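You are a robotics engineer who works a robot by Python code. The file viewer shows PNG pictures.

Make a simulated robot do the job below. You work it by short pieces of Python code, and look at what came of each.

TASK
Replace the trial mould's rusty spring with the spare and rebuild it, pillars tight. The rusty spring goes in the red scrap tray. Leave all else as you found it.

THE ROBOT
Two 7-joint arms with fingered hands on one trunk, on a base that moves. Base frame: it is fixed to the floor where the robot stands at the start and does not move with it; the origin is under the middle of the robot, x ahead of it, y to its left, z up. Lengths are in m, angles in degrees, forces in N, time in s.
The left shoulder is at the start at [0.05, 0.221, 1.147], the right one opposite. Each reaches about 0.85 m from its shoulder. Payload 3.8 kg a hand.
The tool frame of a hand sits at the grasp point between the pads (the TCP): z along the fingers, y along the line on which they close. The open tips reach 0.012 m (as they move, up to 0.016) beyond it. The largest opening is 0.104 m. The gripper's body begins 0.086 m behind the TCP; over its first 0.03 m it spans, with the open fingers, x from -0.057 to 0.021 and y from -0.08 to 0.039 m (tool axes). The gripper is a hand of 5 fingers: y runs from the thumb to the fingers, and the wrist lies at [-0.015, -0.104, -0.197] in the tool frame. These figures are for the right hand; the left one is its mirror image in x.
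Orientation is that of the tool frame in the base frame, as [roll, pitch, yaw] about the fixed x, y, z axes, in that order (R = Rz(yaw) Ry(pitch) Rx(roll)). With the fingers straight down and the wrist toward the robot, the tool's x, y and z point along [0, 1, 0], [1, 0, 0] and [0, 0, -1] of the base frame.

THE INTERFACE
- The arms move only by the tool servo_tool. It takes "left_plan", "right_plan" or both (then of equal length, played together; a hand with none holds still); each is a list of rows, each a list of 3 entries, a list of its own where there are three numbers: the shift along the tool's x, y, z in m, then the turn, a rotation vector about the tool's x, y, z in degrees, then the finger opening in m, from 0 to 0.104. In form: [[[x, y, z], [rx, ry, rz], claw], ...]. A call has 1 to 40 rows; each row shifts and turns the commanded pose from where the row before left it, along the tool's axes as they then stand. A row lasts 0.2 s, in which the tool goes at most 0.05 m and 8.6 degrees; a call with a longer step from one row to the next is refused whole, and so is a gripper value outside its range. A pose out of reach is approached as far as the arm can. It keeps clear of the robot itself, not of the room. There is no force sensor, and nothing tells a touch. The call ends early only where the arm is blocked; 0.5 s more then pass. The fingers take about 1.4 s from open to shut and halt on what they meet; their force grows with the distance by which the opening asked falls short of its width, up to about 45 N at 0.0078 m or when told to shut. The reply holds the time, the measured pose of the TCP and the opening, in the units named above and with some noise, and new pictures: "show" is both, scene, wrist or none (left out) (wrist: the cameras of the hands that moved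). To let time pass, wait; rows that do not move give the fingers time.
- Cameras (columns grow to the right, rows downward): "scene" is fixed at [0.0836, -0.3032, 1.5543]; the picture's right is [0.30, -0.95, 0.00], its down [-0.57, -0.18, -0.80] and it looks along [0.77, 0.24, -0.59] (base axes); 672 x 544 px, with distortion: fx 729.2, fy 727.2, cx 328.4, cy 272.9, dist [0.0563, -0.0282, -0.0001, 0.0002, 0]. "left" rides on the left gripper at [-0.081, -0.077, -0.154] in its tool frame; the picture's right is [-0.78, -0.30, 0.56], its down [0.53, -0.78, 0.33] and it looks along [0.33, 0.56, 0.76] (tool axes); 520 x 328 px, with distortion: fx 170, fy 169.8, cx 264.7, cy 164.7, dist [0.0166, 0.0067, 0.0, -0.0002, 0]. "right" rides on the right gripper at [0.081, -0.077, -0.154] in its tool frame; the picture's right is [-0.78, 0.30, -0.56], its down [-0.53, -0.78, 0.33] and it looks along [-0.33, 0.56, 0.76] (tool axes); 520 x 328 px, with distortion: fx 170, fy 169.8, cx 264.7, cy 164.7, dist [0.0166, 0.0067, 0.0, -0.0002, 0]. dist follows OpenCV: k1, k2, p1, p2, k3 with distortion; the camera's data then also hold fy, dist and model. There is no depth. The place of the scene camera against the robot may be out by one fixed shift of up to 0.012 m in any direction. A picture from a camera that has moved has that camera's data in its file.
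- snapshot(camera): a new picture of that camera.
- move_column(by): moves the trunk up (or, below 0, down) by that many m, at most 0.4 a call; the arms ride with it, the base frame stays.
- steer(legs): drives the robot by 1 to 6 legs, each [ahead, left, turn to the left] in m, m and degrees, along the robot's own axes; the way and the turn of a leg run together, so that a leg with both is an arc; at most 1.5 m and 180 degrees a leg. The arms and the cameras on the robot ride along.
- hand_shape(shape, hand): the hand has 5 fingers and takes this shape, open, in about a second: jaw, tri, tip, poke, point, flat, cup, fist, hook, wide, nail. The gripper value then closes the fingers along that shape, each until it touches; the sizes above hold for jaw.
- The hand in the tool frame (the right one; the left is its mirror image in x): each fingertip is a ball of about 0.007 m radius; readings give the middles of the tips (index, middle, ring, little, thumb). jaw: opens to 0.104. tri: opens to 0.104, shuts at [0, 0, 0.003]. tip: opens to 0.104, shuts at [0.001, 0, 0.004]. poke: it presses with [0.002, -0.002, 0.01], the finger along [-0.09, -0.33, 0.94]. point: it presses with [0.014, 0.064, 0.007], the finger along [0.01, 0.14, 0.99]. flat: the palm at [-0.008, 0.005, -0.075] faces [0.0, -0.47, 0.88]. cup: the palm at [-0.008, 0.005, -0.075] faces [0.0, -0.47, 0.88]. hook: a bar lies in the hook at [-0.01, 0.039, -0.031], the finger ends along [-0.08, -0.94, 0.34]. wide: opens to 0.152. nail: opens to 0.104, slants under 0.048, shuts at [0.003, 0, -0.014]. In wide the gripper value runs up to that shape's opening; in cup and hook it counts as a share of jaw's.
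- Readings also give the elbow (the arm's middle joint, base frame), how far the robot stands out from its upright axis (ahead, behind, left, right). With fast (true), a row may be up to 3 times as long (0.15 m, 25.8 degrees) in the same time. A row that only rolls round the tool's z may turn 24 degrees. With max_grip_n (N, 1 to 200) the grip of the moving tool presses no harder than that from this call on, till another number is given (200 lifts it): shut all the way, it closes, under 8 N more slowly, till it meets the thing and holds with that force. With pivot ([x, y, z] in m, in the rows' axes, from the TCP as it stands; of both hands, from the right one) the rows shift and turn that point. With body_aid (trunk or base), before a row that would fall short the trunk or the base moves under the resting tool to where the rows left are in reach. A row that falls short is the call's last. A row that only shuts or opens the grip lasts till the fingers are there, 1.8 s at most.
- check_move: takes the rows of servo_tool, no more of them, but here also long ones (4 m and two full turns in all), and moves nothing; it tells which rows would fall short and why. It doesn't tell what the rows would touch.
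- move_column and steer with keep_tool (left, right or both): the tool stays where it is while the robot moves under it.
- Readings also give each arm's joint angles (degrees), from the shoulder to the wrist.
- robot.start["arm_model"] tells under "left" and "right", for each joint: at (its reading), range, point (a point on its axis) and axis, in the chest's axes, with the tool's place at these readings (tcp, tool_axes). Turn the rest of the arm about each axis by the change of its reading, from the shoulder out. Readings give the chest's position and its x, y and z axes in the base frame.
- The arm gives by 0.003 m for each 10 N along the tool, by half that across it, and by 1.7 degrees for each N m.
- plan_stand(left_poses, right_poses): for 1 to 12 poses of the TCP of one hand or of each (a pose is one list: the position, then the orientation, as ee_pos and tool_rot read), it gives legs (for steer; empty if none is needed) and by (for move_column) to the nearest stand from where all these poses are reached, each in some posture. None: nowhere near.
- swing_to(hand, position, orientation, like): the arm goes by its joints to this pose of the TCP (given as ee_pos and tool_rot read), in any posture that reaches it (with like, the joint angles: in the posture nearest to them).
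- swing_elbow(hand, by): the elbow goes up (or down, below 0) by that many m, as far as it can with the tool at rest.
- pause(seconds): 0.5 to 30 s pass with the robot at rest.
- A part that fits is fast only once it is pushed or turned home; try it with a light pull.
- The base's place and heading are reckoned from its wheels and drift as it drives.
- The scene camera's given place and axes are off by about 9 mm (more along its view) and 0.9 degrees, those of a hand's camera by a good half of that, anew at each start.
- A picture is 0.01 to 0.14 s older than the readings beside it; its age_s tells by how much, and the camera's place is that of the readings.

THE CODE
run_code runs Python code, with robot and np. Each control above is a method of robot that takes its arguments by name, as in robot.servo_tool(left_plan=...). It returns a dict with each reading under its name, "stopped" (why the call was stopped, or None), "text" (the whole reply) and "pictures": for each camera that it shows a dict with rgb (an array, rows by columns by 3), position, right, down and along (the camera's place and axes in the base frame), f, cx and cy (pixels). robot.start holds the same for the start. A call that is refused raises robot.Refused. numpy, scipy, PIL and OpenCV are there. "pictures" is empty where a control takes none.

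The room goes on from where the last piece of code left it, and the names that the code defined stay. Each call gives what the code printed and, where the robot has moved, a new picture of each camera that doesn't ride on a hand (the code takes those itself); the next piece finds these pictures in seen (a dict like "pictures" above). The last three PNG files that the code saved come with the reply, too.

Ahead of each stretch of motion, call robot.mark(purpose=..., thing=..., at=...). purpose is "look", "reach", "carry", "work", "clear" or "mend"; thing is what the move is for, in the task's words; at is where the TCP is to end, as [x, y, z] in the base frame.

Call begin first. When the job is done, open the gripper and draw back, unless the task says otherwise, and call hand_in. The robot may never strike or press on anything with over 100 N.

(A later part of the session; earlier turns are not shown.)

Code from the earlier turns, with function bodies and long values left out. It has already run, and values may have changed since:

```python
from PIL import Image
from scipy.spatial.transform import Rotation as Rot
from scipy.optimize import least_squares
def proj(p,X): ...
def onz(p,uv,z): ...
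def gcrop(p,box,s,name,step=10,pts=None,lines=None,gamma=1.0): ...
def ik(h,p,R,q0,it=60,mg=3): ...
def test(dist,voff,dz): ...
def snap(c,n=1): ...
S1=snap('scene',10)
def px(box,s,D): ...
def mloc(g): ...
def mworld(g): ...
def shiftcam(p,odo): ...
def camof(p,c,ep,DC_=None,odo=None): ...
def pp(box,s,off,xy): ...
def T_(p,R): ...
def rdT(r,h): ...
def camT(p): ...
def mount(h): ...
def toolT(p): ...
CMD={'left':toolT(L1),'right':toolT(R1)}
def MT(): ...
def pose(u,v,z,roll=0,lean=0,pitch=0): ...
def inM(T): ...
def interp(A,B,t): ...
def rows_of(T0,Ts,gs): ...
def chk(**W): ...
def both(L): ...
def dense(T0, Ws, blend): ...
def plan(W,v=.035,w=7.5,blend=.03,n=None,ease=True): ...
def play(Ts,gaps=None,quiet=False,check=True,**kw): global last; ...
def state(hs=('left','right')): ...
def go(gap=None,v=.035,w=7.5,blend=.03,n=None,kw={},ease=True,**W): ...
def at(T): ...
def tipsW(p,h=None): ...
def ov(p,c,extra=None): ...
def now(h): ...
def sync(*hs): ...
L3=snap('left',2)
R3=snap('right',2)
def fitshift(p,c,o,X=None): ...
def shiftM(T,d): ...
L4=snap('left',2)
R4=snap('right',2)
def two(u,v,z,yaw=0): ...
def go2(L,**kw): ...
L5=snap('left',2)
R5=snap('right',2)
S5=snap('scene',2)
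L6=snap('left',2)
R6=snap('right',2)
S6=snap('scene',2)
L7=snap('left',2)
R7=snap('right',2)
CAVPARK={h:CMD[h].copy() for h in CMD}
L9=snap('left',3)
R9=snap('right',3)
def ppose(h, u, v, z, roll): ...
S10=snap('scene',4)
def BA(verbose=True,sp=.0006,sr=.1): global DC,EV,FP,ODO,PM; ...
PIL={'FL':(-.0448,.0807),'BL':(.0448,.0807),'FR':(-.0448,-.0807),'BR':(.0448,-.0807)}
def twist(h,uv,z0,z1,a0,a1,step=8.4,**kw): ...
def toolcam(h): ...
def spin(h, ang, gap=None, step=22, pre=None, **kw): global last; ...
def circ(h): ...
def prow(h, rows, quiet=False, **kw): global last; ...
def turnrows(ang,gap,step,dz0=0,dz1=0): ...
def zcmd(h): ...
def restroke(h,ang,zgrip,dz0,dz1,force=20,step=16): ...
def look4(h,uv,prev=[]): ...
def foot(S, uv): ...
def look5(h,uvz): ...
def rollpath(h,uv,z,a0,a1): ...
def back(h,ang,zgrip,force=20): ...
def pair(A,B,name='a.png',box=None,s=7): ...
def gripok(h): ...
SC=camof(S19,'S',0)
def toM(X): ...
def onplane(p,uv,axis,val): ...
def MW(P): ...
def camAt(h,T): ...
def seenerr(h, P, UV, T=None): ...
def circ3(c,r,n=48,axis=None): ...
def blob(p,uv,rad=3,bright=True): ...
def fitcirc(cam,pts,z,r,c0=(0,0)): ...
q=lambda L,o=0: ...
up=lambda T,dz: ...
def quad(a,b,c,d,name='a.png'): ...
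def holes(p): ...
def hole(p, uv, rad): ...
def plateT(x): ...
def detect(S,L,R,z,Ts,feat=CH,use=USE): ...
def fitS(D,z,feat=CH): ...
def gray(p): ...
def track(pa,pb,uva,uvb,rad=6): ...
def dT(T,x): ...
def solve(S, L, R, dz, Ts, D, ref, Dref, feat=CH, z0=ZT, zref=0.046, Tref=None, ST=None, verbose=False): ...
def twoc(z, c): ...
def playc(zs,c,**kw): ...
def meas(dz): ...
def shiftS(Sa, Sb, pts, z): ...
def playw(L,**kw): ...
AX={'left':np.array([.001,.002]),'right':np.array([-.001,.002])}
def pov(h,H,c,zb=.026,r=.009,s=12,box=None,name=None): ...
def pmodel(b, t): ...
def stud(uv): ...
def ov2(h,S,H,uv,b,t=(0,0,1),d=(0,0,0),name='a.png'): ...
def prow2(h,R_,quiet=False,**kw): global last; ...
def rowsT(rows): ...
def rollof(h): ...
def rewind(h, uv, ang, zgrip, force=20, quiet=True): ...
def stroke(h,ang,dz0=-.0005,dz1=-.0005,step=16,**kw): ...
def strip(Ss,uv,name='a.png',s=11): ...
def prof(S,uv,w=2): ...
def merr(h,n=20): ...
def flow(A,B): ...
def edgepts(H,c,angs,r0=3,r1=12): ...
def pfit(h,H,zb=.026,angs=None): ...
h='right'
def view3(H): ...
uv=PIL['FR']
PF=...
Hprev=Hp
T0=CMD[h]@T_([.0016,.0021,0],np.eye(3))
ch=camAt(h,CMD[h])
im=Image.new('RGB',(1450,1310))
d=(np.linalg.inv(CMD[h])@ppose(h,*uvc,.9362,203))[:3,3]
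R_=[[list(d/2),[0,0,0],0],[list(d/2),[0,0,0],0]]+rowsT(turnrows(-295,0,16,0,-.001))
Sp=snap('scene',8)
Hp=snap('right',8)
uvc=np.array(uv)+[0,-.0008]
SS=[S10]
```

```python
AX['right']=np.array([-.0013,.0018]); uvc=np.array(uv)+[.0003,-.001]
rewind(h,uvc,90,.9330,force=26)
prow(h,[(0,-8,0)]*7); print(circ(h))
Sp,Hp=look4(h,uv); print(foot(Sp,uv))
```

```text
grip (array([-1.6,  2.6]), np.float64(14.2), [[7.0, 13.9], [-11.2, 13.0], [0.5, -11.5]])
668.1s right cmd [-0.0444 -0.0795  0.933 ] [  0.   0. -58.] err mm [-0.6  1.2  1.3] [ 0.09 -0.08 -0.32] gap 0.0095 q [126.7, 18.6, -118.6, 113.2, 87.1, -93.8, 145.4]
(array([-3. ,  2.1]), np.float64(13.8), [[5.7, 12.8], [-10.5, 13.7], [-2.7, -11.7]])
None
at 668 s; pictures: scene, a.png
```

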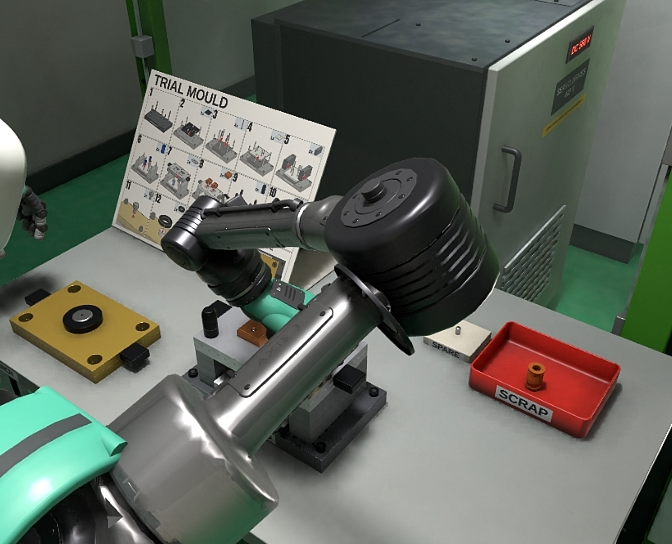

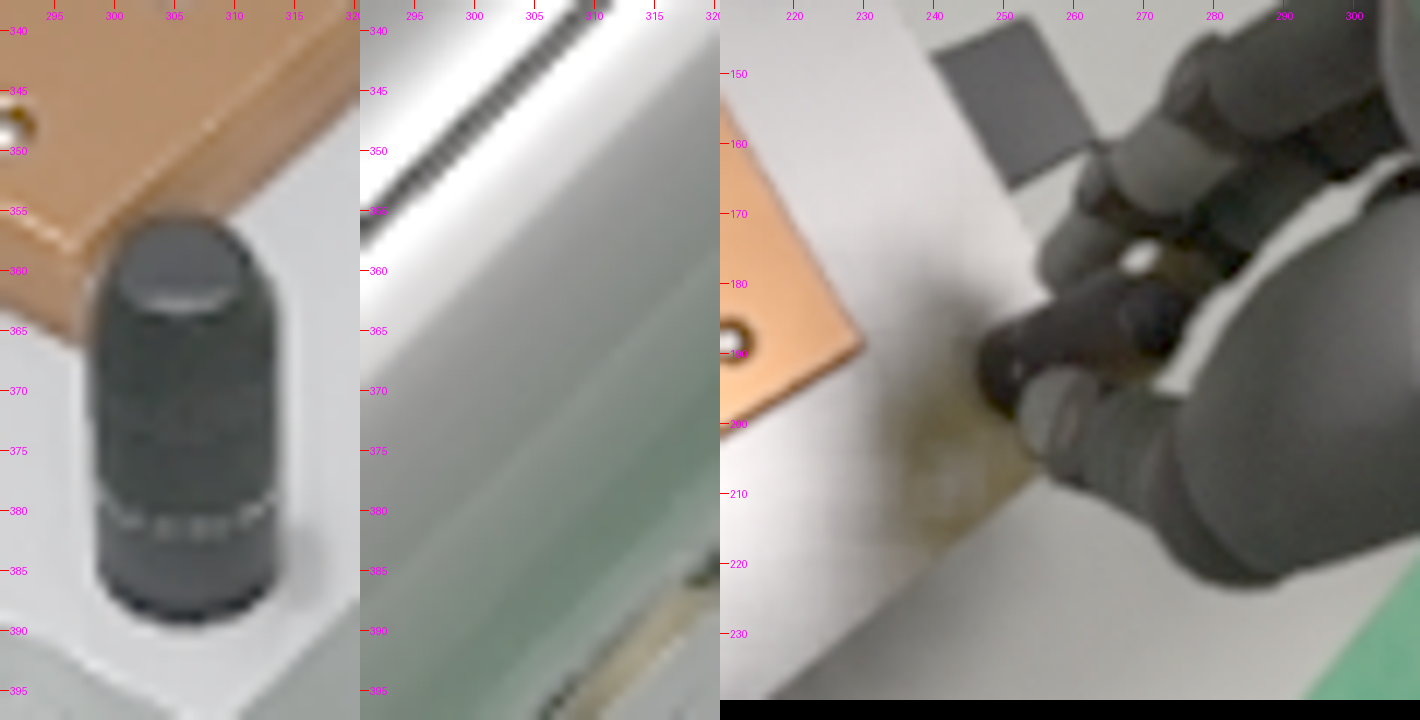

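```python
prow(h,[(0,-8,0)]*4); print(circ(h))
Sp,Hp=look4(h,uv); print(foot(Sp,uv))
```

```text
669.4s right cmd [-0.0432 -0.0799  0.933 ] [  0.   0. -90.] err mm [1.5 1.2 0.3] [ 0.45 -0.25 -0.18] gap 0.0085 q [122.6, 12.6, -118.1, 98.3, 102.5, -102.2, 165.6]
(array([-5.1,  2.2]), np.float64(14.1), [[4.2, 12.7], [-10.4, 15.2], [-5.4, -11.9]])
390.14
at 669 s; pictures: scene, a.png
```

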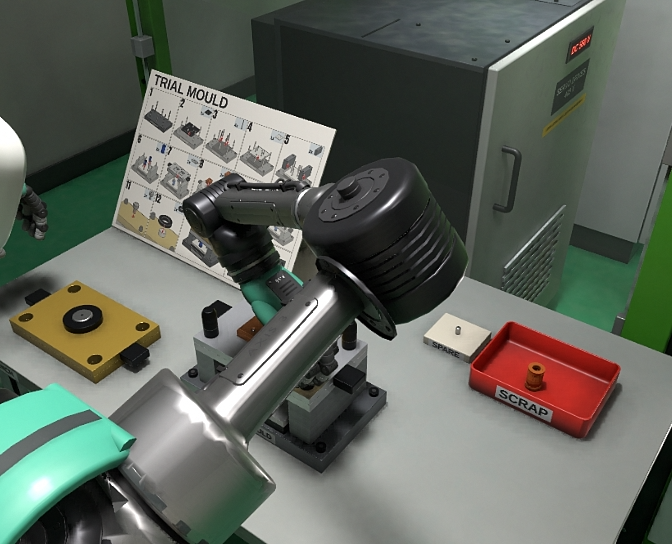

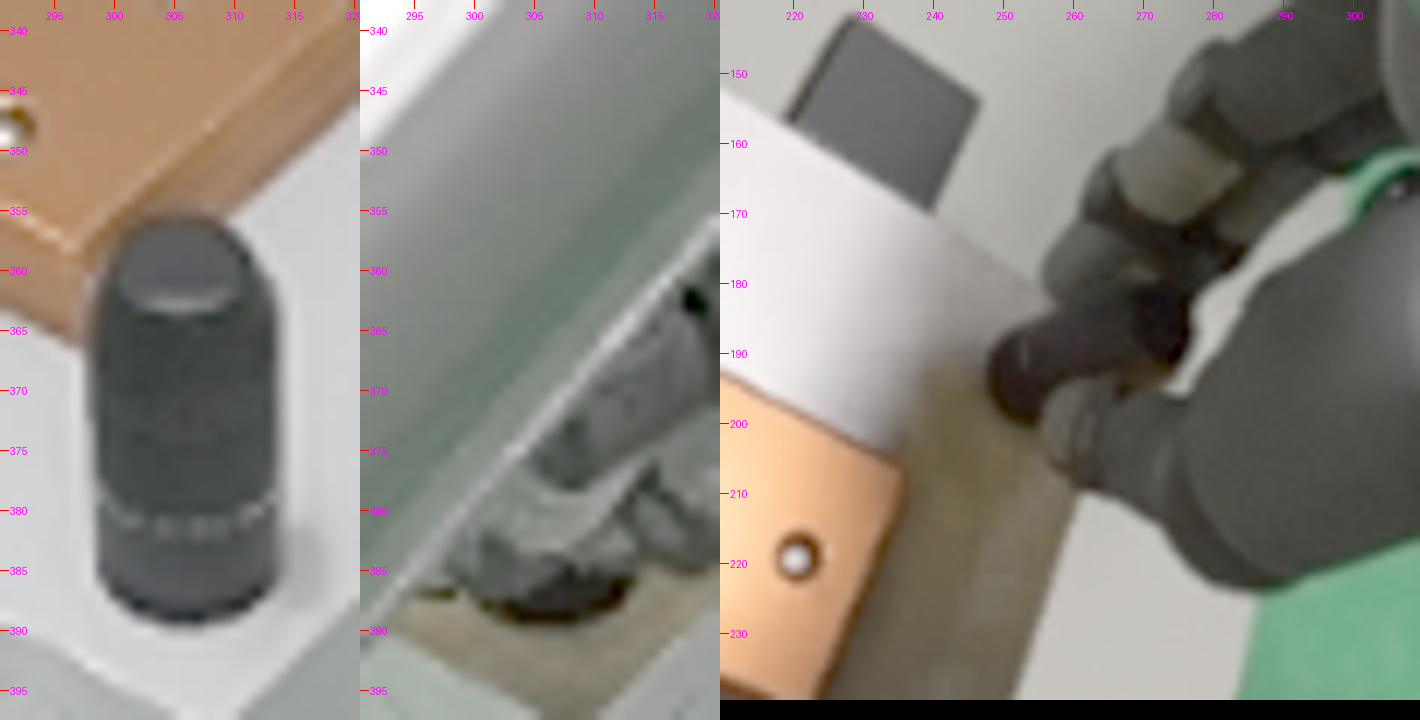

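```python
robot.mark(purpose='clear',thing='front-right pillar',at=at(up(CMD[h],.06)))
prow(h,[(0,0,.036)],quiet=True)
WAITR=up(CAVPARK['right'],.11)
W=[ppose(h,*uvc,.957,-83),ppose(h,*uvc,1.0,-55),pose(-.07,.04,1.005,-15),pose(-.078,.19,1.0,0),WAITR]
PR=plan({'right':W},v=.035,w=8.2,blend=.025); n=len(PR['right']); print(n)
robot.mark(purpose='reach',thing='cavity plate',at=at(WAITR))
play(PR,{'right':[.036]*6+[.05]*(n-6)}); state(['left'])
S40=snap('scene',12); L40=snap('left',5); R40=snap('right',5)
strip([S10,S40],PIL['FR'],s=14); 
quad(L40,R40,L9,R9) if False else None
im=Image.new('RGB',(1560,1000))
for i,p_ in enumerate((L40,R40,L9,R9)): im.paste(Image.fromarray(p_['rgb']).resize((780,492),Image.BICUBIC),(780*(i%2),500*(i//2)))
im.save('b.png')
```

```text
17
674.9s right cmd [-0.0781  0.2167  0.9301] [ 0.   0.  -0.1] err mm [1.2 1.2 1.5] [ 0.03 -0.04 -0.57] gap 0.0475 q [105.1, -13.8, -97.4, 86.9, 60.7, -88.8, 102.8]
674.9s left cmd [-0.0785  0.4454  0.9304] [ 0.   0.  -0.1] err mm [-5.7  0.1  1.2] [-0.01  0.1   0.31] gap 0.048 q [127.4, 115.9, -114.7, 125.3, 72.7, -62.6, 13.9]
[np.float32(389.85), np.float32(389.86)]
at 675 s; pictures: scene, a.png, b.png
```

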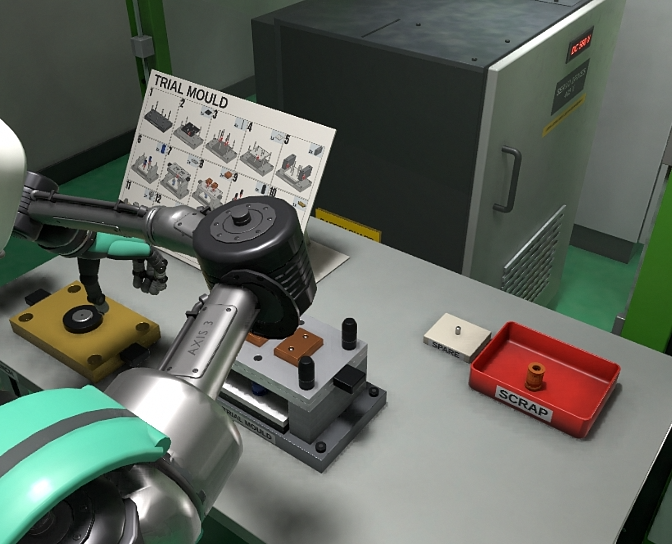

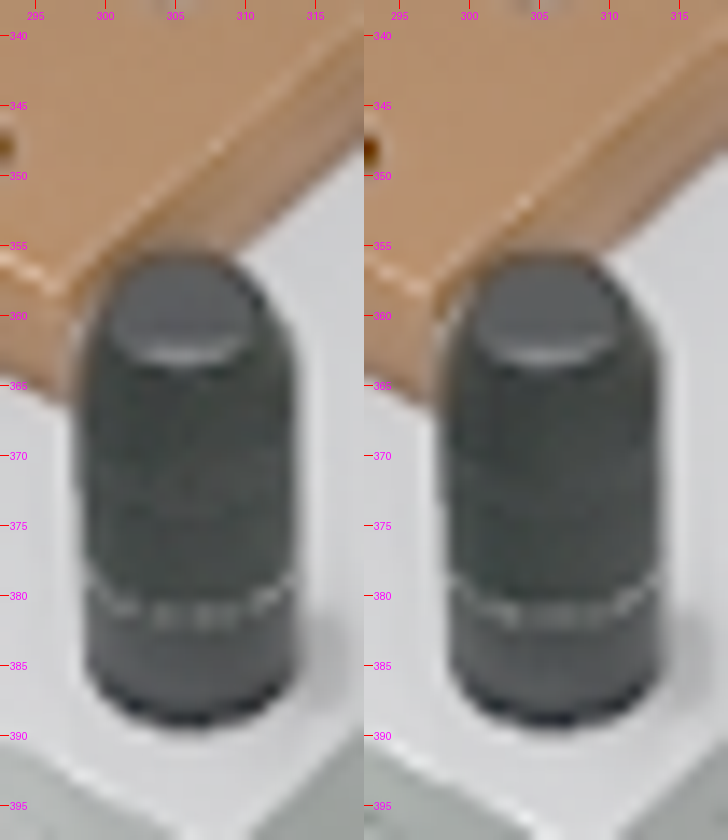

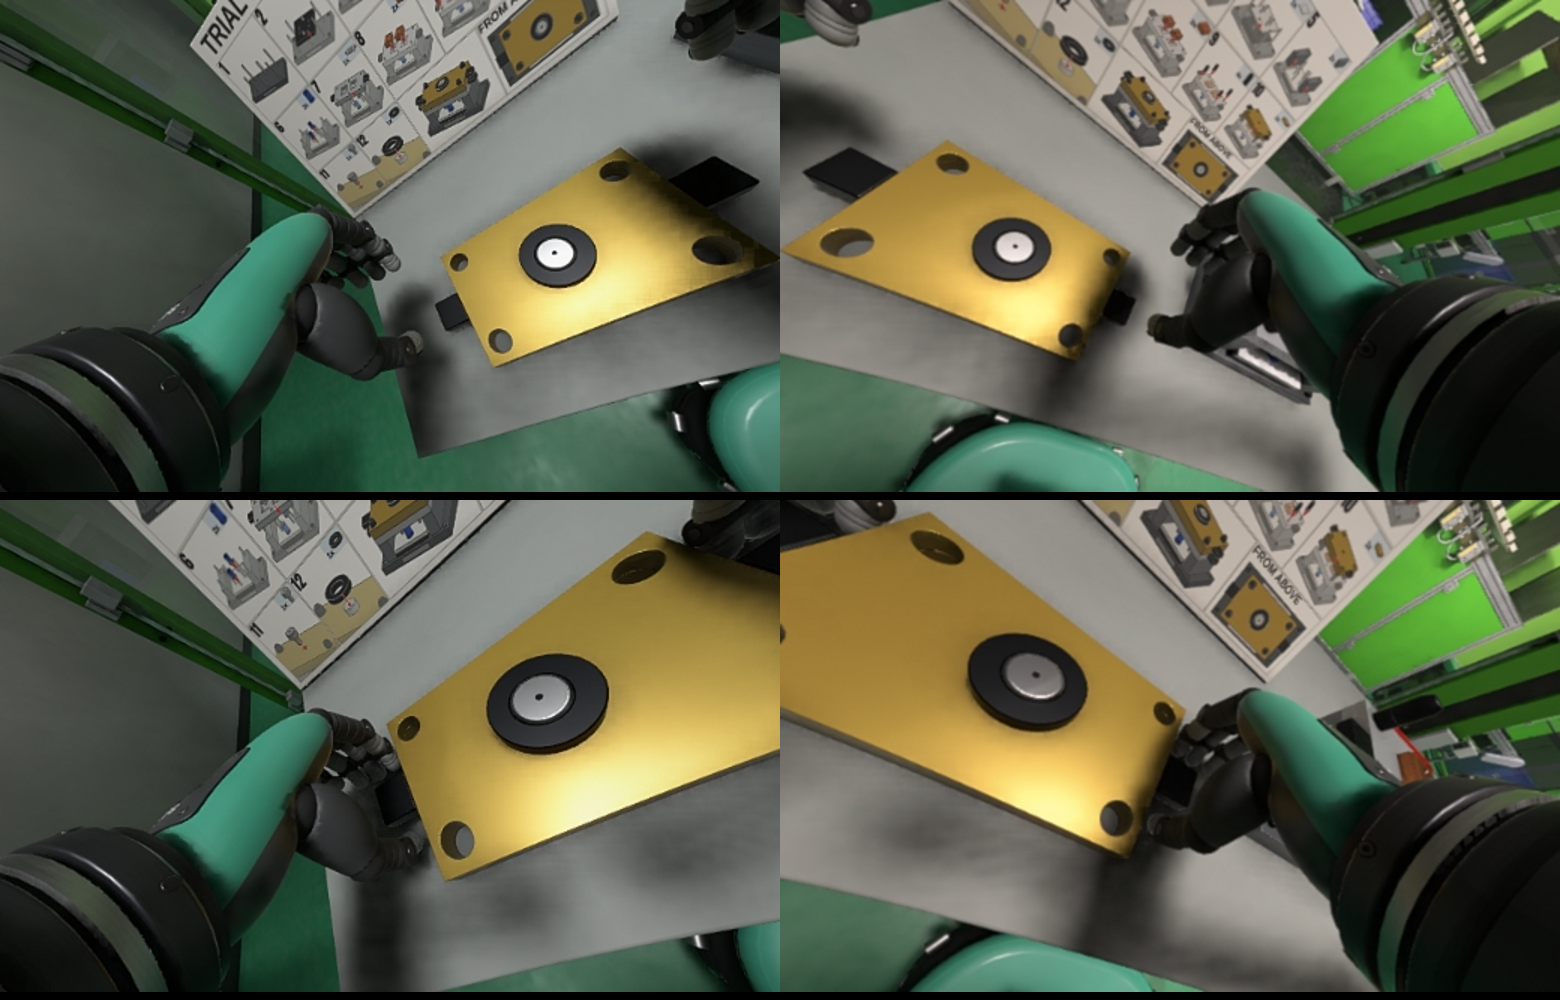

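```python
CV={k:(*PIL[k],0) for k in PIL}
def chole(p,uv,rad):
    # centre of a dark hole in the gold plate, by the red channel
    q=dict(p); q['f32']=np.repeat(p['f32'][:,:,:1],3,2); return hole(q,uv,rad)
PC=np.array([-.0783,.331,.8277])
def showholes(items,name='a.png'):
    im=Image.new('RGB',(1560,500*((len(items)+1)//2)))
    for i,(p_,pts) in enumerate(items):
        im.paste(gcrop(p_,(0,0,520,328),1.5,None,step=0,pts=pts,gamma=.7),(780*(i%2),500*(i//2)))
    im.save(name)
it=[];DET={}
for nm,p_,T in (('L40',L40,CMD['left']),('R40',R40,CMD['right']),('L9',L9,CAVPARK['left']),('R9',R9,CAVPARK['right'])):
    cam=camAt(p_['cam'],T); o={}
    for k in CV:
        uv_=proj(cam,MW(PC+CV[k]))[0]
        if not(25<uv_[0]<495 and 20<uv_[1]<305): continue
        rr=np.abs(proj(cam,MW(circ3(PC+CV[k],.0095)))-uv_).max()
        try: a_=chole(p_,uv_,int(rr+7))
        except Exception as e: a_=None
        if a_ is not None: o[k]=a_
    DET[nm]=o; it.append((p_,list(o.values())))
    print(nm,{k:np.round(toM(onz(cam,o[k],PC[2]))[:2]-PIL[k],4).tolist() for k in o})
showholes(it)
```

```text
L40 {'FL': [-0.0741, 0.33], 'BL': [-0.0742, 0.33], 'FR': [-0.0747, 0.3326], 'BR': [-0.0807, 0.3227]}
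R40 {'FL': [-0.0827, 0.3288], 'BL': [-0.0829, 0.3297], 'FR': [-0.0764, 0.3193], 'BR': [-0.0871, 0.3189]}
L9 {'FL': [-0.079, 0.3302], 'BL': [-0.0799, 0.3306], 'BR': [-0.0816, 0.3277]}
R9 {'BL': [-0.0797, 0.328], 'FR': [-0.0776, 0.3291], 'BR': [-0.0834, 0.3213]}
at 675 s; pictures: a.png
```

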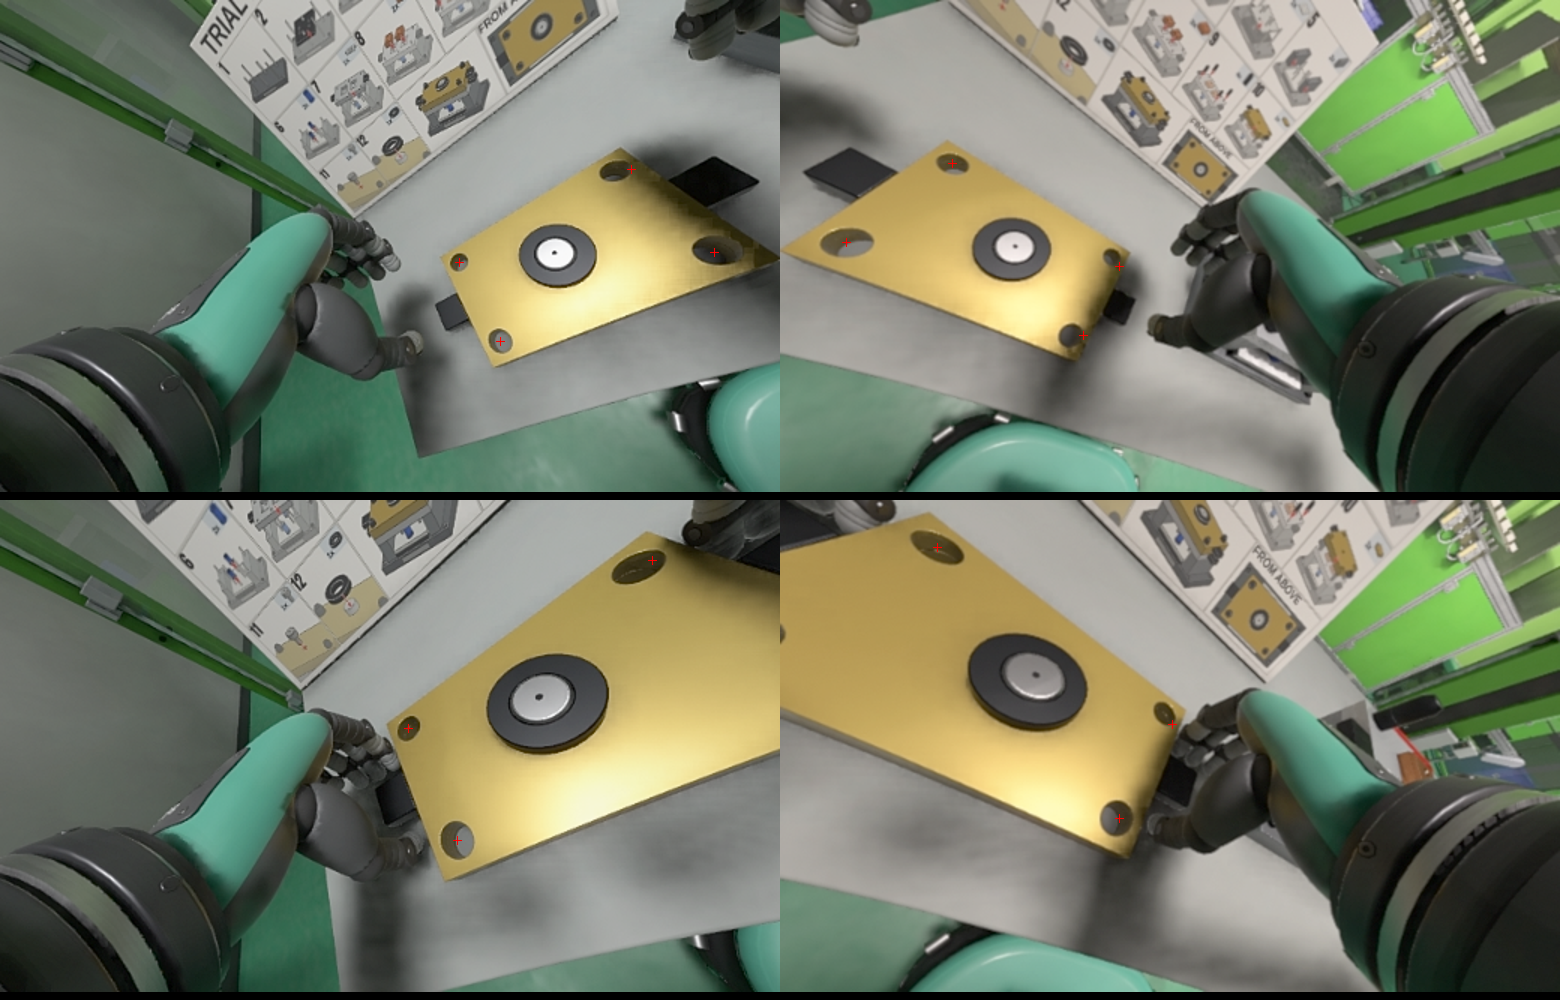

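```python
from scipy.ndimage import map_coordinates,gaussian_filter
camL=camAt('left',CAVPARK['left']); camR=camAt('right',CAVPARK['right'])
for cam,pts in ((camL,[(387,723-500),(447,880-500),(648,531-500)]),(camR,[(1186-780,709-500),(1127-780,857-500),(931-780,513-500)])):
    print([np.round(toM(onz(cam,np.array(q)/1.5-.17,PC[2]))[:2]-[-.0795,.3295],4).tolist() for q in pts])
HW,HL,HR=.0638,.0988,.0097
def cavmodel():
    E=[]
    for k in PIL:
        for a in np.linspace(0,2*np.pi,24,endpoint=False): E.append((k,[PIL[k][0]+HR*np.cos(a),PIL[k][1]+HR*np.sin(a),0],[-np.sin(a),np.cos(a),0]))
    for s in (1,-1):
        for y in np.linspace(-.09,.09,30): E.append(('back' if s>0 else 'front',[s*HW,y,0],[0,1,0]))
    return E
CM=cavmodel()
def edges(p,cam,Pm,rng=3,keys=None):
    g=gaussian_filter(p['f32'][:,:,0]+p['f32'][:,:,1]*.5-p['f32'][:,:,2]*.9,.5); out=[]; Hh,Ww=g.shape
    for k,X,t in CM:
        if keys is not None and k not in keys: continue
        Xw=Pm[:3,:3]@X+Pm[:3,3]; a,b=proj(cam,MW([Xw,Xw+Pm[:3,:3]@t*1e-3]))
        if not(6<a[0]<Ww-7 and 6<a[1]<Hh-7): continue
        d=(b-a)/np.linalg.norm(b-a); n=np.array([-d[1],d[0]]); s=np.arange(-rng,rng+.01,.1)
        v=np.mean([map_coordinates(g,[a[1]+s*n[1]+j*d[1],a[0]+s*n[0]+j*d[0]],order=3,prefilter=False) for j in(-.5,0,.5)],0)
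        gr=np.abs(np.gradient(v))*10; i=np.argmax(gr)
        if 2<i<len(s)-3 and gr[i]>5: out.append((k,np.array(X),a+n*s[i],n))
    return out
def PT(x): return T_(x[:3],Rot.from_rotvec(x[3:6]).as_matrix())
def fitplate(p,cam,x0,rotsd=1.,keys=None):
    x=np.r_[x0,np.zeros(6-len(x0))]
    for rng in (6,3,2):
        E=edges(p,cam,PT(x),rng,keys); X=np.array([e[1] for e in E]); U=np.array([e[2] for e in E]); N=np.array([e[3] for e in E])
        def f(x):
            Pm=PT(x); return np.r_[((proj(cam,MW(X@Pm[:3,:3].T+Pm[:3,3]))-U)*N).sum(1)/.3,x[3:]/np.radians(rotsd)*3]
        s=least_squares(f,x,x_scale=1e-3,loss='cauchy'); x=s.x
    return x,E,np.median(np.abs(s.fun))*.3
def pr(nm,x,E,m): print(nm,np.round(x[:3]*1000,1),np.round(np.degrees(x[3:]),2),len(E),round(m,2))
it=[]
for nm,p_,T,x0 in (('L40',L40,CMD['left'],[-.0742,.33,.8277]),('R40',R40,CMD['right'],[-.0828,.329,.8277]),('L9',L9,CAVPARK['left'],[-.0795,.33,.8277]),('R9',R9,CAVPARK['right'],[-.0795,.329,.8277])):
    x,E,m=fitplate(p_,camAt(p_['cam'],T),x0); pr(nm,x,E,m); it.append((p_,[e[2] for e in E]))
showholes(it)
```

```text
[[0.0617, 0.0974], [-0.0613, 0.0962], [0.0614, -0.0936]]
[[0.0634, -0.0958], [-0.0605, -0.0954], [0.0625, 0.0944]]
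L40 [-72.6 330.3 824.3] [-0.04  2.01 -0.14] 140 0.11
R40 [-80.1 329.8 823.9] [-0.   2.3  0.6] 146 0.13
L9 [-76.7 331.  824.7] [0.13 1.96 0.25] 107 0.19
R9 [-76.5 330.2 825.8] [-0.31  2.5  -0.19] 115 0.17
at 675 s; pictures: a.png
```

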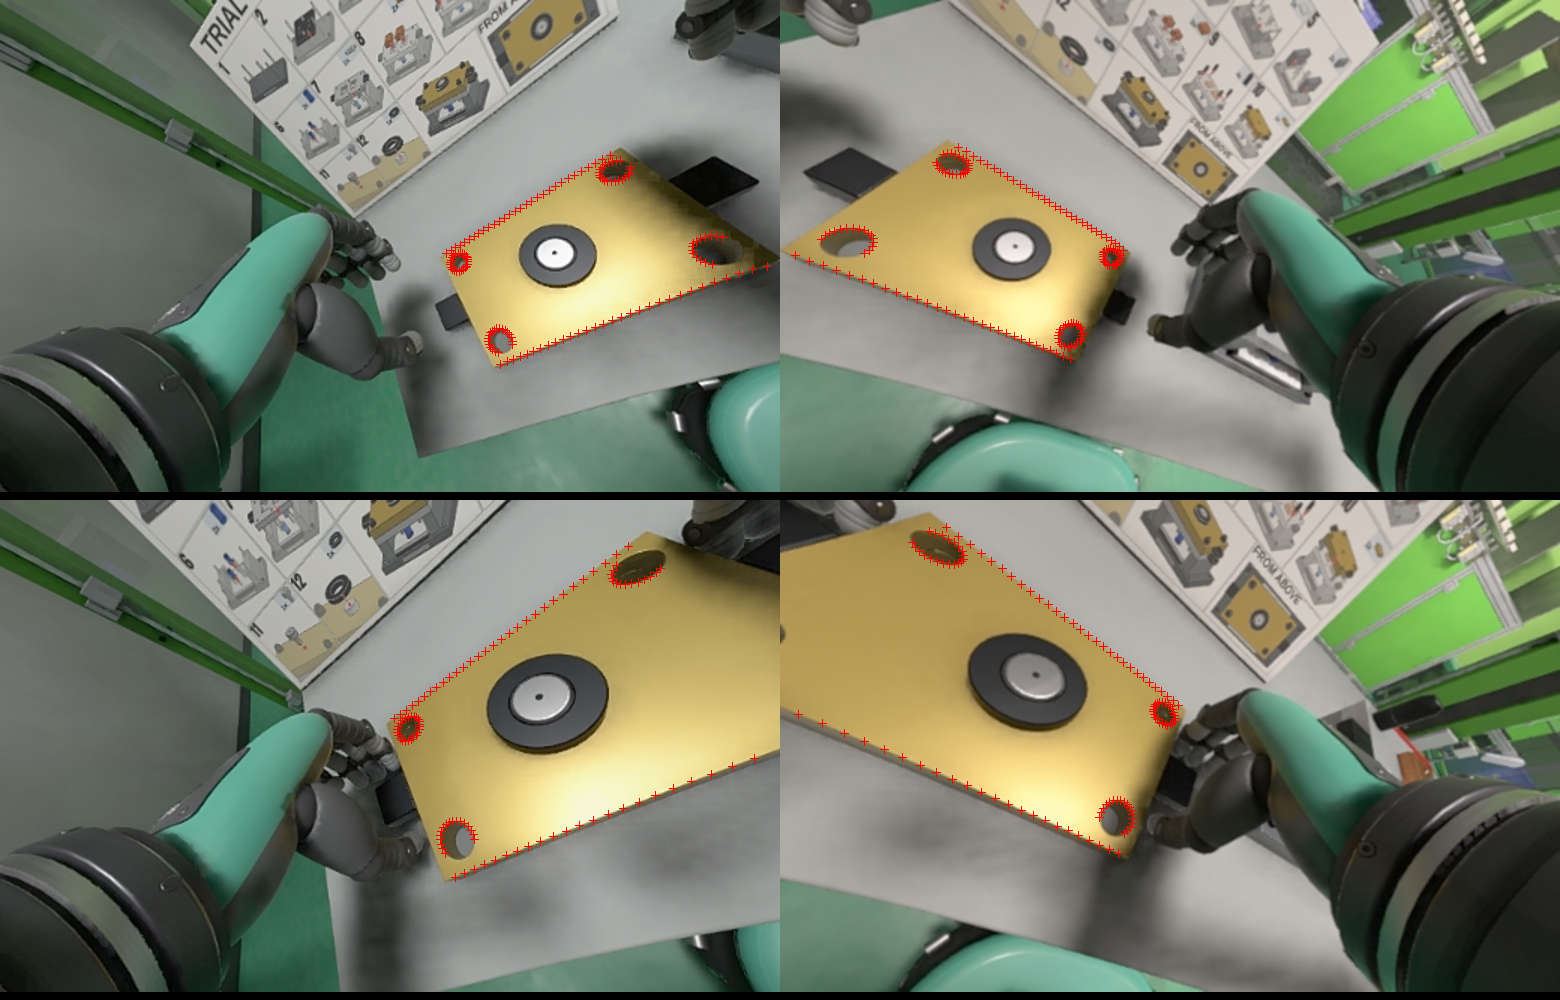

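```python
HW,HR=.0617,.0092; CM=cavmodel()
def fitdims(p,cam,x):
    E=edges(p,cam,PT(x),2); U=np.array([e[2] for e in E]); N=np.array([e[3] for e in E])
    def f(y):
        X=np.array([[np.sign(e[1][0])*y[6],e[1][1],0] if e[0] in('back','front') else np.r_[PIL[e[0]],0]+(e[1]-np.r_[PIL[e[0]],0])*y[7]/HR for e in E]); Pm=PT(y[:6])
        return np.r_[((proj(cam,MW(X@Pm[:3,:3].T+Pm[:3,3]))-U)*N).sum(1)/.3,y[3:6]/np.radians(.3)]
    return np.round(least_squares(f,np.r_[x,HW,HR],x_scale=1e-3,loss='cauchy').x[6:]*1000,2)
it=[]
for nm,p_,T,x0 in (('L40',L40,CMD['left'],[-.0742,.33,.8277]),('R40',R40,CMD['right'],[-.0828,.329,.8277]),('L9',L9,CAVPARK['left'],[-.0795,.33,.8277]),('R9',R9,CAVPARK['right'],[-.0795,.329,.8277])):
    cam=camAt(p_['cam'],T); x,E,m=fitplate(p_,cam,x0); pr(nm,x,E,m); print('   dims',fitdims(p_,cam,x)); it.append((p_,[e[2] for e in E]))
# plate in the hand when it was gripped on the mould
for nm,p_,s_ in (('L4',L4,1),('R4',R4,-1),('L5',L5,1),('R5',R5,-1),('L6',L6,1),('R6',R6,-1),('L7',L7,1),('R7',R7,-1)):
    x,E,m=fitplate(p_,camAt(p_['cam'],pose(0,s_*.1135,0)),[0,0,.0055]); pr(nm,x,E,m); print('     reading',np.round(inM(toolT(p_)),4))
```

```text
L40 [-74.9 330.6 830.4] [ 0.13  0.45 -0.11] 131 0.11
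   dims [62.45 10.48]
R40 [-82.2 330.3 827.5] [-0.34 -0.8   0.5 ] 143 0.12
   dims [62.47 10.28]
L9 [-78.4 330.3 824.3] [ 0.19 -2.19  0.19] 105 0.2
   dims [62.3  10.35]
R9 [-78.5 329.7 827.6] [-0.28  0.56 -0.12] 110 0.14
   dims [62.34 10.22]
L4 [-0.  -0.1  2.2] [-0.23 -3.85  0.41] 93 0.12
     reading [ 0.001   0.1145  0.9264  0.066  -0.1863 -0.1599]
R4 [-0.4  0.8  6.9] [ 0.37 -0.14 -0.24] 88 0.12
     reading [ 0.0004 -0.1134  0.9272 -0.119  -0.1391  0.2196]
L5 [-0.8  0.7  2.2] [ 0.8  -1.04  0.22] 98 0.13
     reading [ 0.0021  0.1153  0.9403  0.106   0.1173 -0.2663]
R5 [ 0.3 -0.9  4.7] [ 1.48 -2.65 -0.26] 102 0.15
     reading [ 0.0001 -0.1122  0.9364 -0.0742  0.3568  0.1713]
L6 [-0.3  1.2  5.1] [-0.89 -0.7   0.32] 102 0.13
     reading [ 0.0012  0.1159  0.984   0.0142  0.1328 -0.1753]
R6 [-0.5 -0.3  4.9] [ 0.04  0.67 -0.03] 109 0.16
     reading [ 0.0011 -0.1134  0.9865 -0.1454  0.0675  0.123 ]
L7 [-0.7 -2.8  4.3] [-0.16 -0.16  0.1 ] 105 0.19
     reading [-0.0788  0.4453  0.8253 -0.1402  0.0855 -0.0386]
R7 [0.1 1.3 2.6] [-0.76  0.02 -0.23] 107 0.13
     reading [-0.0781  0.2176  0.8278  0.149   0.1442  0.2331]
at 675 s; pictures: none, as the robot has not moved
```

```python
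HW,HR=.0624,.0103; CM=cavmodel()
it=[]
for nm,p_,T,x0 in (('L40',L40,CMD['left'],[-.0742,.33,.8277]),('R40',R40,CMD['right'],[-.0828,.329,.8277]),('L9',L9,CAVPARK['left'],[-.0795,.33,.8277]),('R9',R9,CAVPARK['right'],[-.0795,.329,.8277])):
    cam=camAt(p_['cam'],T); x,E,m=fitplate(p_,cam,x0); pr(nm,x,E,m); print('   dims',fitdims(p_,cam,x))
for nm,p_,s_ in (('L4',L4,1),('R4',R4,-1),('L5',L5,1),('R5',R5,-1),('L6',L6,1),('R6',R6,-1),('L7',L7,1),('R7',R7,-1)):
    x,E,m=fitplate(p_,camAt(p_['cam'],pose(0,s_*.1135,0)),[0,0,.0055]); pr(nm,x,E,m)
    if nm[1] in '46': it.append((p_,[e[2] for e in E]))
showholes(it)
for nm,S_,z in (('S1',S1,.9332),('S5',S5,.945),('S6',S6,.9905)):
    x,E,m=fitplate(S_,SC if nm!='S1' else SC,[0,0,z]); pr(nm,x,E,m)
```

```text
L40 [-73.8 330.5 826. ] [-0.04 -0.58 -0.09] 151 0.1
   dims [62.54 10.6 ]
R40 [-81.3 329.6 825.6] [ 0.14 -0.06  0.63] 156 0.1
   dims [62.54 10.42]
L9 [-78.  331.2 825.7] [0.17 0.15 0.27] 124 0.11
   dims [62.42 10.55]
R9 [-77.4 330.  825.6] [-0.3   0.34 -0.18] 125 0.11
   dims [62.47 10.37]
L4 [ 0.3 -1.2  5.2] [-0.04 -0.01  0.48] 100 0.11
R4 [ 0.3 -0.3  6.2] [-0.05  0.44 -0.34] 104 0.12
L5 [-0.3 -1.4  2.9] [1.08 0.8  0.31] 118 0.12
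R5 [ 0.1 -0.1  7.5] [ 1.37  0.4  -0.22] 122 0.12
L6 [ 0.2 -1.2  6. ] [-0.4   1.4   0.42] 123 0.11
R6 [0.3 0.5 3.9] [-0.31  1.18 -0.09] 123 0.1
L7 [-0.3 -1.9  5.3] [-0.22  1.88  0.17] 124 0.11
R7 [0.3 0.4 3.7] [-0.76  1.86 -0.36] 125 0.11
S1 [ -0.9  -0.3 934. ] [ 0.12 -0.36 -0.14] 135 0.1
S5 [  0.   -0.1 944.1] [ 1.1   0.27 -0.2 ] 121 0.12
S6 [ -0.2  -0.5 991.8] [-0.55  1.08  0.03] 130 0.1
at 675 s; pictures: a.png
```

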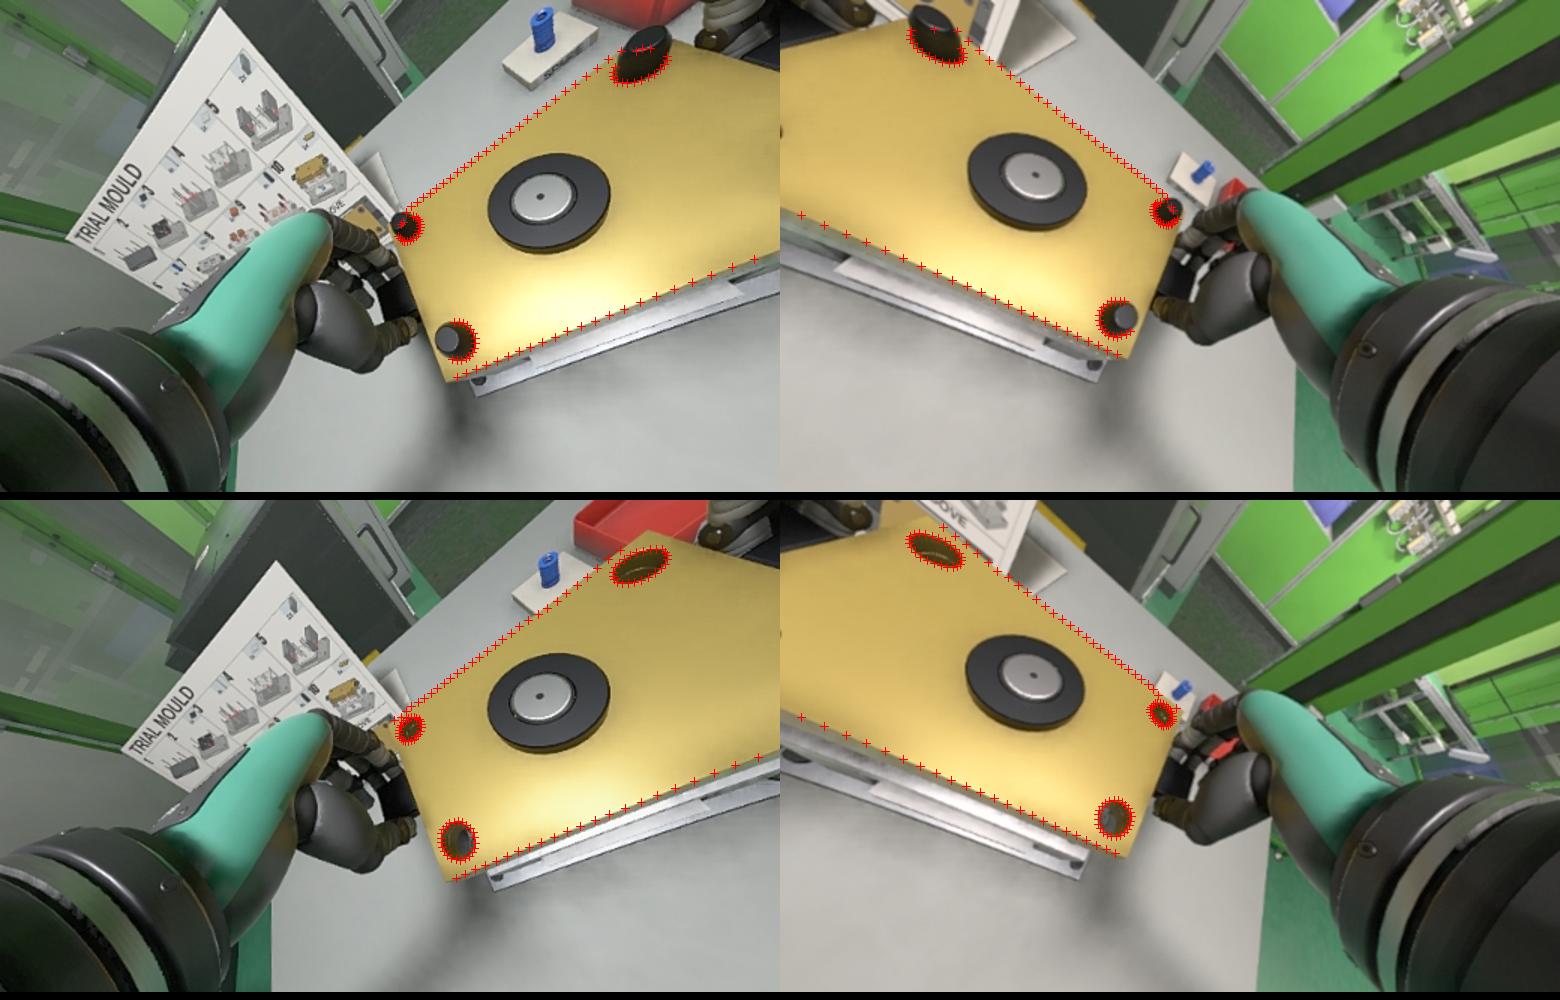

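```python
TL=pose(-.0745,.4443,.8205); TR=pose(-.0798,.2165,.8203)
robot.mark(purpose='reach',thing='cavity plate',at=at(TR))
go(left=[up(TL,.04),TL],right=[up(TR,.04),TR],v=.025)
L41=snap('left',5); R41=snap('right',5)
def inhand(p_,x0=(0,0,.0055)):
    s_=1 if p_['cam']=='left' else -1
    x,E,m=fitplate(p_,camAt(p_['cam'],pose(0,s_*.1135,0)),x0); pr(p_['cam'],x,E,m); print('   lug at',np.round((PT(x)@[0,s_*.1135,0,1]-[0,s_*.1135,0,0])[:3]*1000,1)); return x,E
xl,El=inhand(L41); xr,Er=inhand(R41); showholes([(L41,[e[2] for e in El]),(R41,[e[2] for e in Er])])
print('originally'); _=inhand(L4),inhand(R4),inhand(L3),inhand(R3)
```

```text
676.4s left cmd [-0.0745  0.4443  0.8205] [ 0.  0. -0.] err mm [-2.6  1.   0. ] [-0.06  0.12  0.21] gap 0.048 q [116.2, 109.7, -127.1, 119.0, 61.6, -40.4, 21.5]
676.4s right cmd [-0.0798  0.2165  0.8203] [ 0.  0. -0.] err mm [2.4 0.5 2.1] [-0.04 -0.1  -0.55] gap 0.0475 q [80.1, -13.5, -97.2, 81.9, 36.2, -90.1, 98.8]
left [-1.9 -1.3  5.4] [ 0.12  0.22 -0.  ] 124 0.11
   lug at [-1.9 -1.3  5.7]
right [-1.9 -1.   3.5] [-0.13  0.43  0.53] 125 0.1
   lug at [-0.8 -1.   3.7]
originally
left [ 0.3 -1.2  5.2] [-0.05  0.    0.47] 100 0.12
   lug at [-0.7 -1.2  5.1]
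right [ 0.3 -0.3  6.2] [-0.05  0.43 -0.34] 104 0.11
   lug at [-0.4 -0.3  6.3]
left [-1.2 -1.5  6. ] [-0.02 -0.09  0.24] 101 0.11
   lug at [-1.7 -1.5  5.9]
right [-1.3  1.3  4.7] [ 0.02  0.24 -0.43] 104 0.13
   lug at [-2.1  1.3  4.7]
at 676 s; pictures: scene, a.png
```

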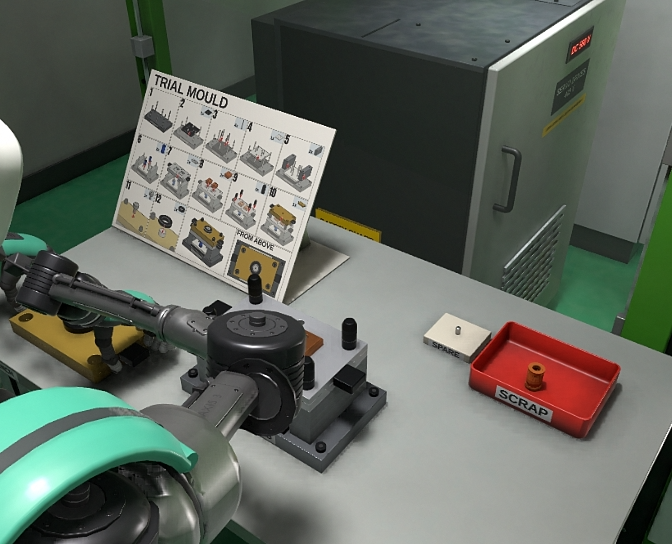

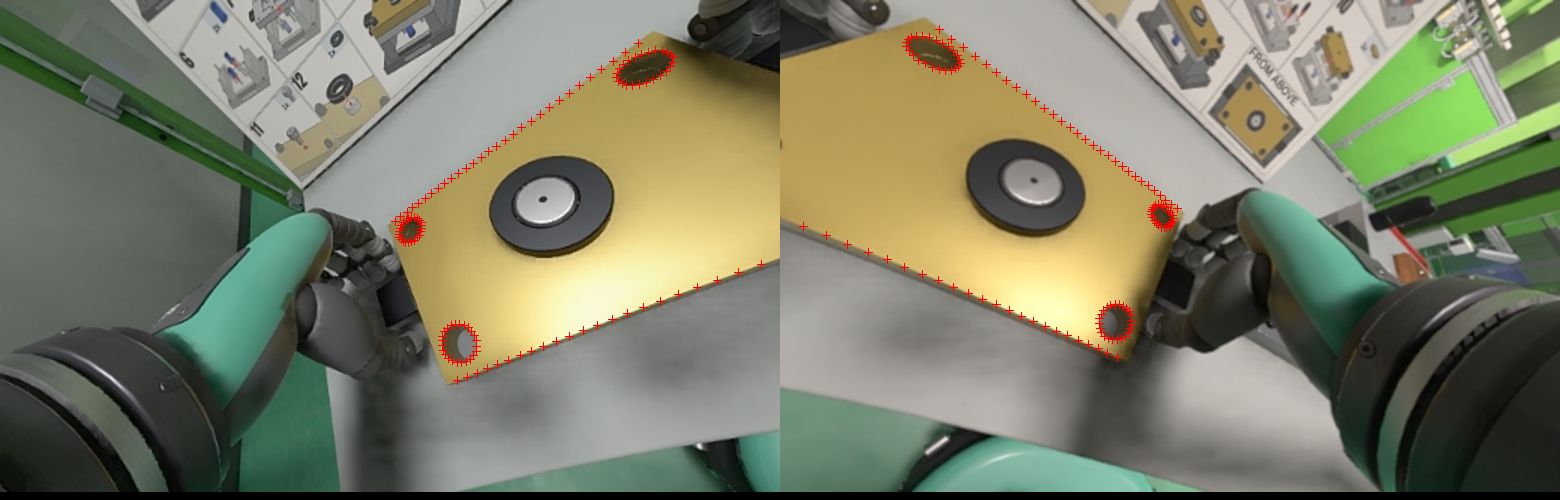

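```python
print([k for k in last if 'elbow' in k], toM(np.array(last['right_elbow'])) if 'right_elbow' in last else None)
TL=pose(-.0755,.4440,.8203); TR=pose(-.0798,.2158,.8180)
play({'left':[TL,TL,TL],'right':[TR,TR,TR]},{'left':[.05,.05,0][:3],'right':[.05,.05,0]},max_grip_n=45) if False else play({'left':[TL,TL],'right':[TR,TR]},{'left':[.05,0],'right':[.05,0]},max_grip_n=45)
L42=snap('left',5); R42=snap('right',5)
xl,El=inhand(L42); xr,Er=inhand(R42)
print(np.round(np.array(last['left_fingertips'])*1000,1).tolist(),np.round(np.array(last['right_fingertips'])*1000,1).tolist())
im=Image.new('RGB',(1420,1410))
for i,(p_,box) in enumerate(((L4,(220,140,320,240)),(L42,(220,140,320,240)),(R4,(210,130,310,230)),(R42,(210,130,310,230)))): im.paste(gcrop(p_,box,7,None,gamma=.5),(710*(i%2),705*(i//2)))
im.save('a.png')
```

```text
['left_elbow', 'right_elbow'] [-0.1735 -0.1238  1.0577]
678.3s left cmd [-0.0755  0.444   0.8203] [ 0.  0. -0.] err mm [-3.5 -0.5 -0.6] [-0.15 -0.01  0.56] gap 0.0191 q [114.7, 109.8, -126.2, 119.6, 60.7, -40.0, 22.8]
678.3s right cmd [-0.0798  0.2158  0.818 ] [ 0.  0. -0.] err mm [-0.   3.2  1.9] [ 0.18 -0.25 -0.48] gap 0.0214 q [78.5, -13.4, -96.5, 81.9, 34.4, -90.6, 98.2]
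left [ 0.  -0.4  5.5] [ 0.26  0.2  -0.31] 124 0.11
   lug at [ 0.7 -0.4  6. ]
right [ 0.3 -0.6  6.4] [-0.22  0.65  0.6 ] 125 0.11
   lug at [ 1.5 -0.6  6.8]
[[-4.5, 19.6, 4.6], [11.9, 21.7, 3.9], [27.8, 12.7, 0.8], [42.1, 15.3, -11.7], [1.0, -19.3, 3.6]] [[5.5, 21.9, 3.7], [-10.2, 22.5, 3.6], [-28.2, 16.8, 0.3], [-43.4, 17.8, -11.9], [-0.3, -18.2, 2.4]]
at 678 s; pictures: scene, a.png
```

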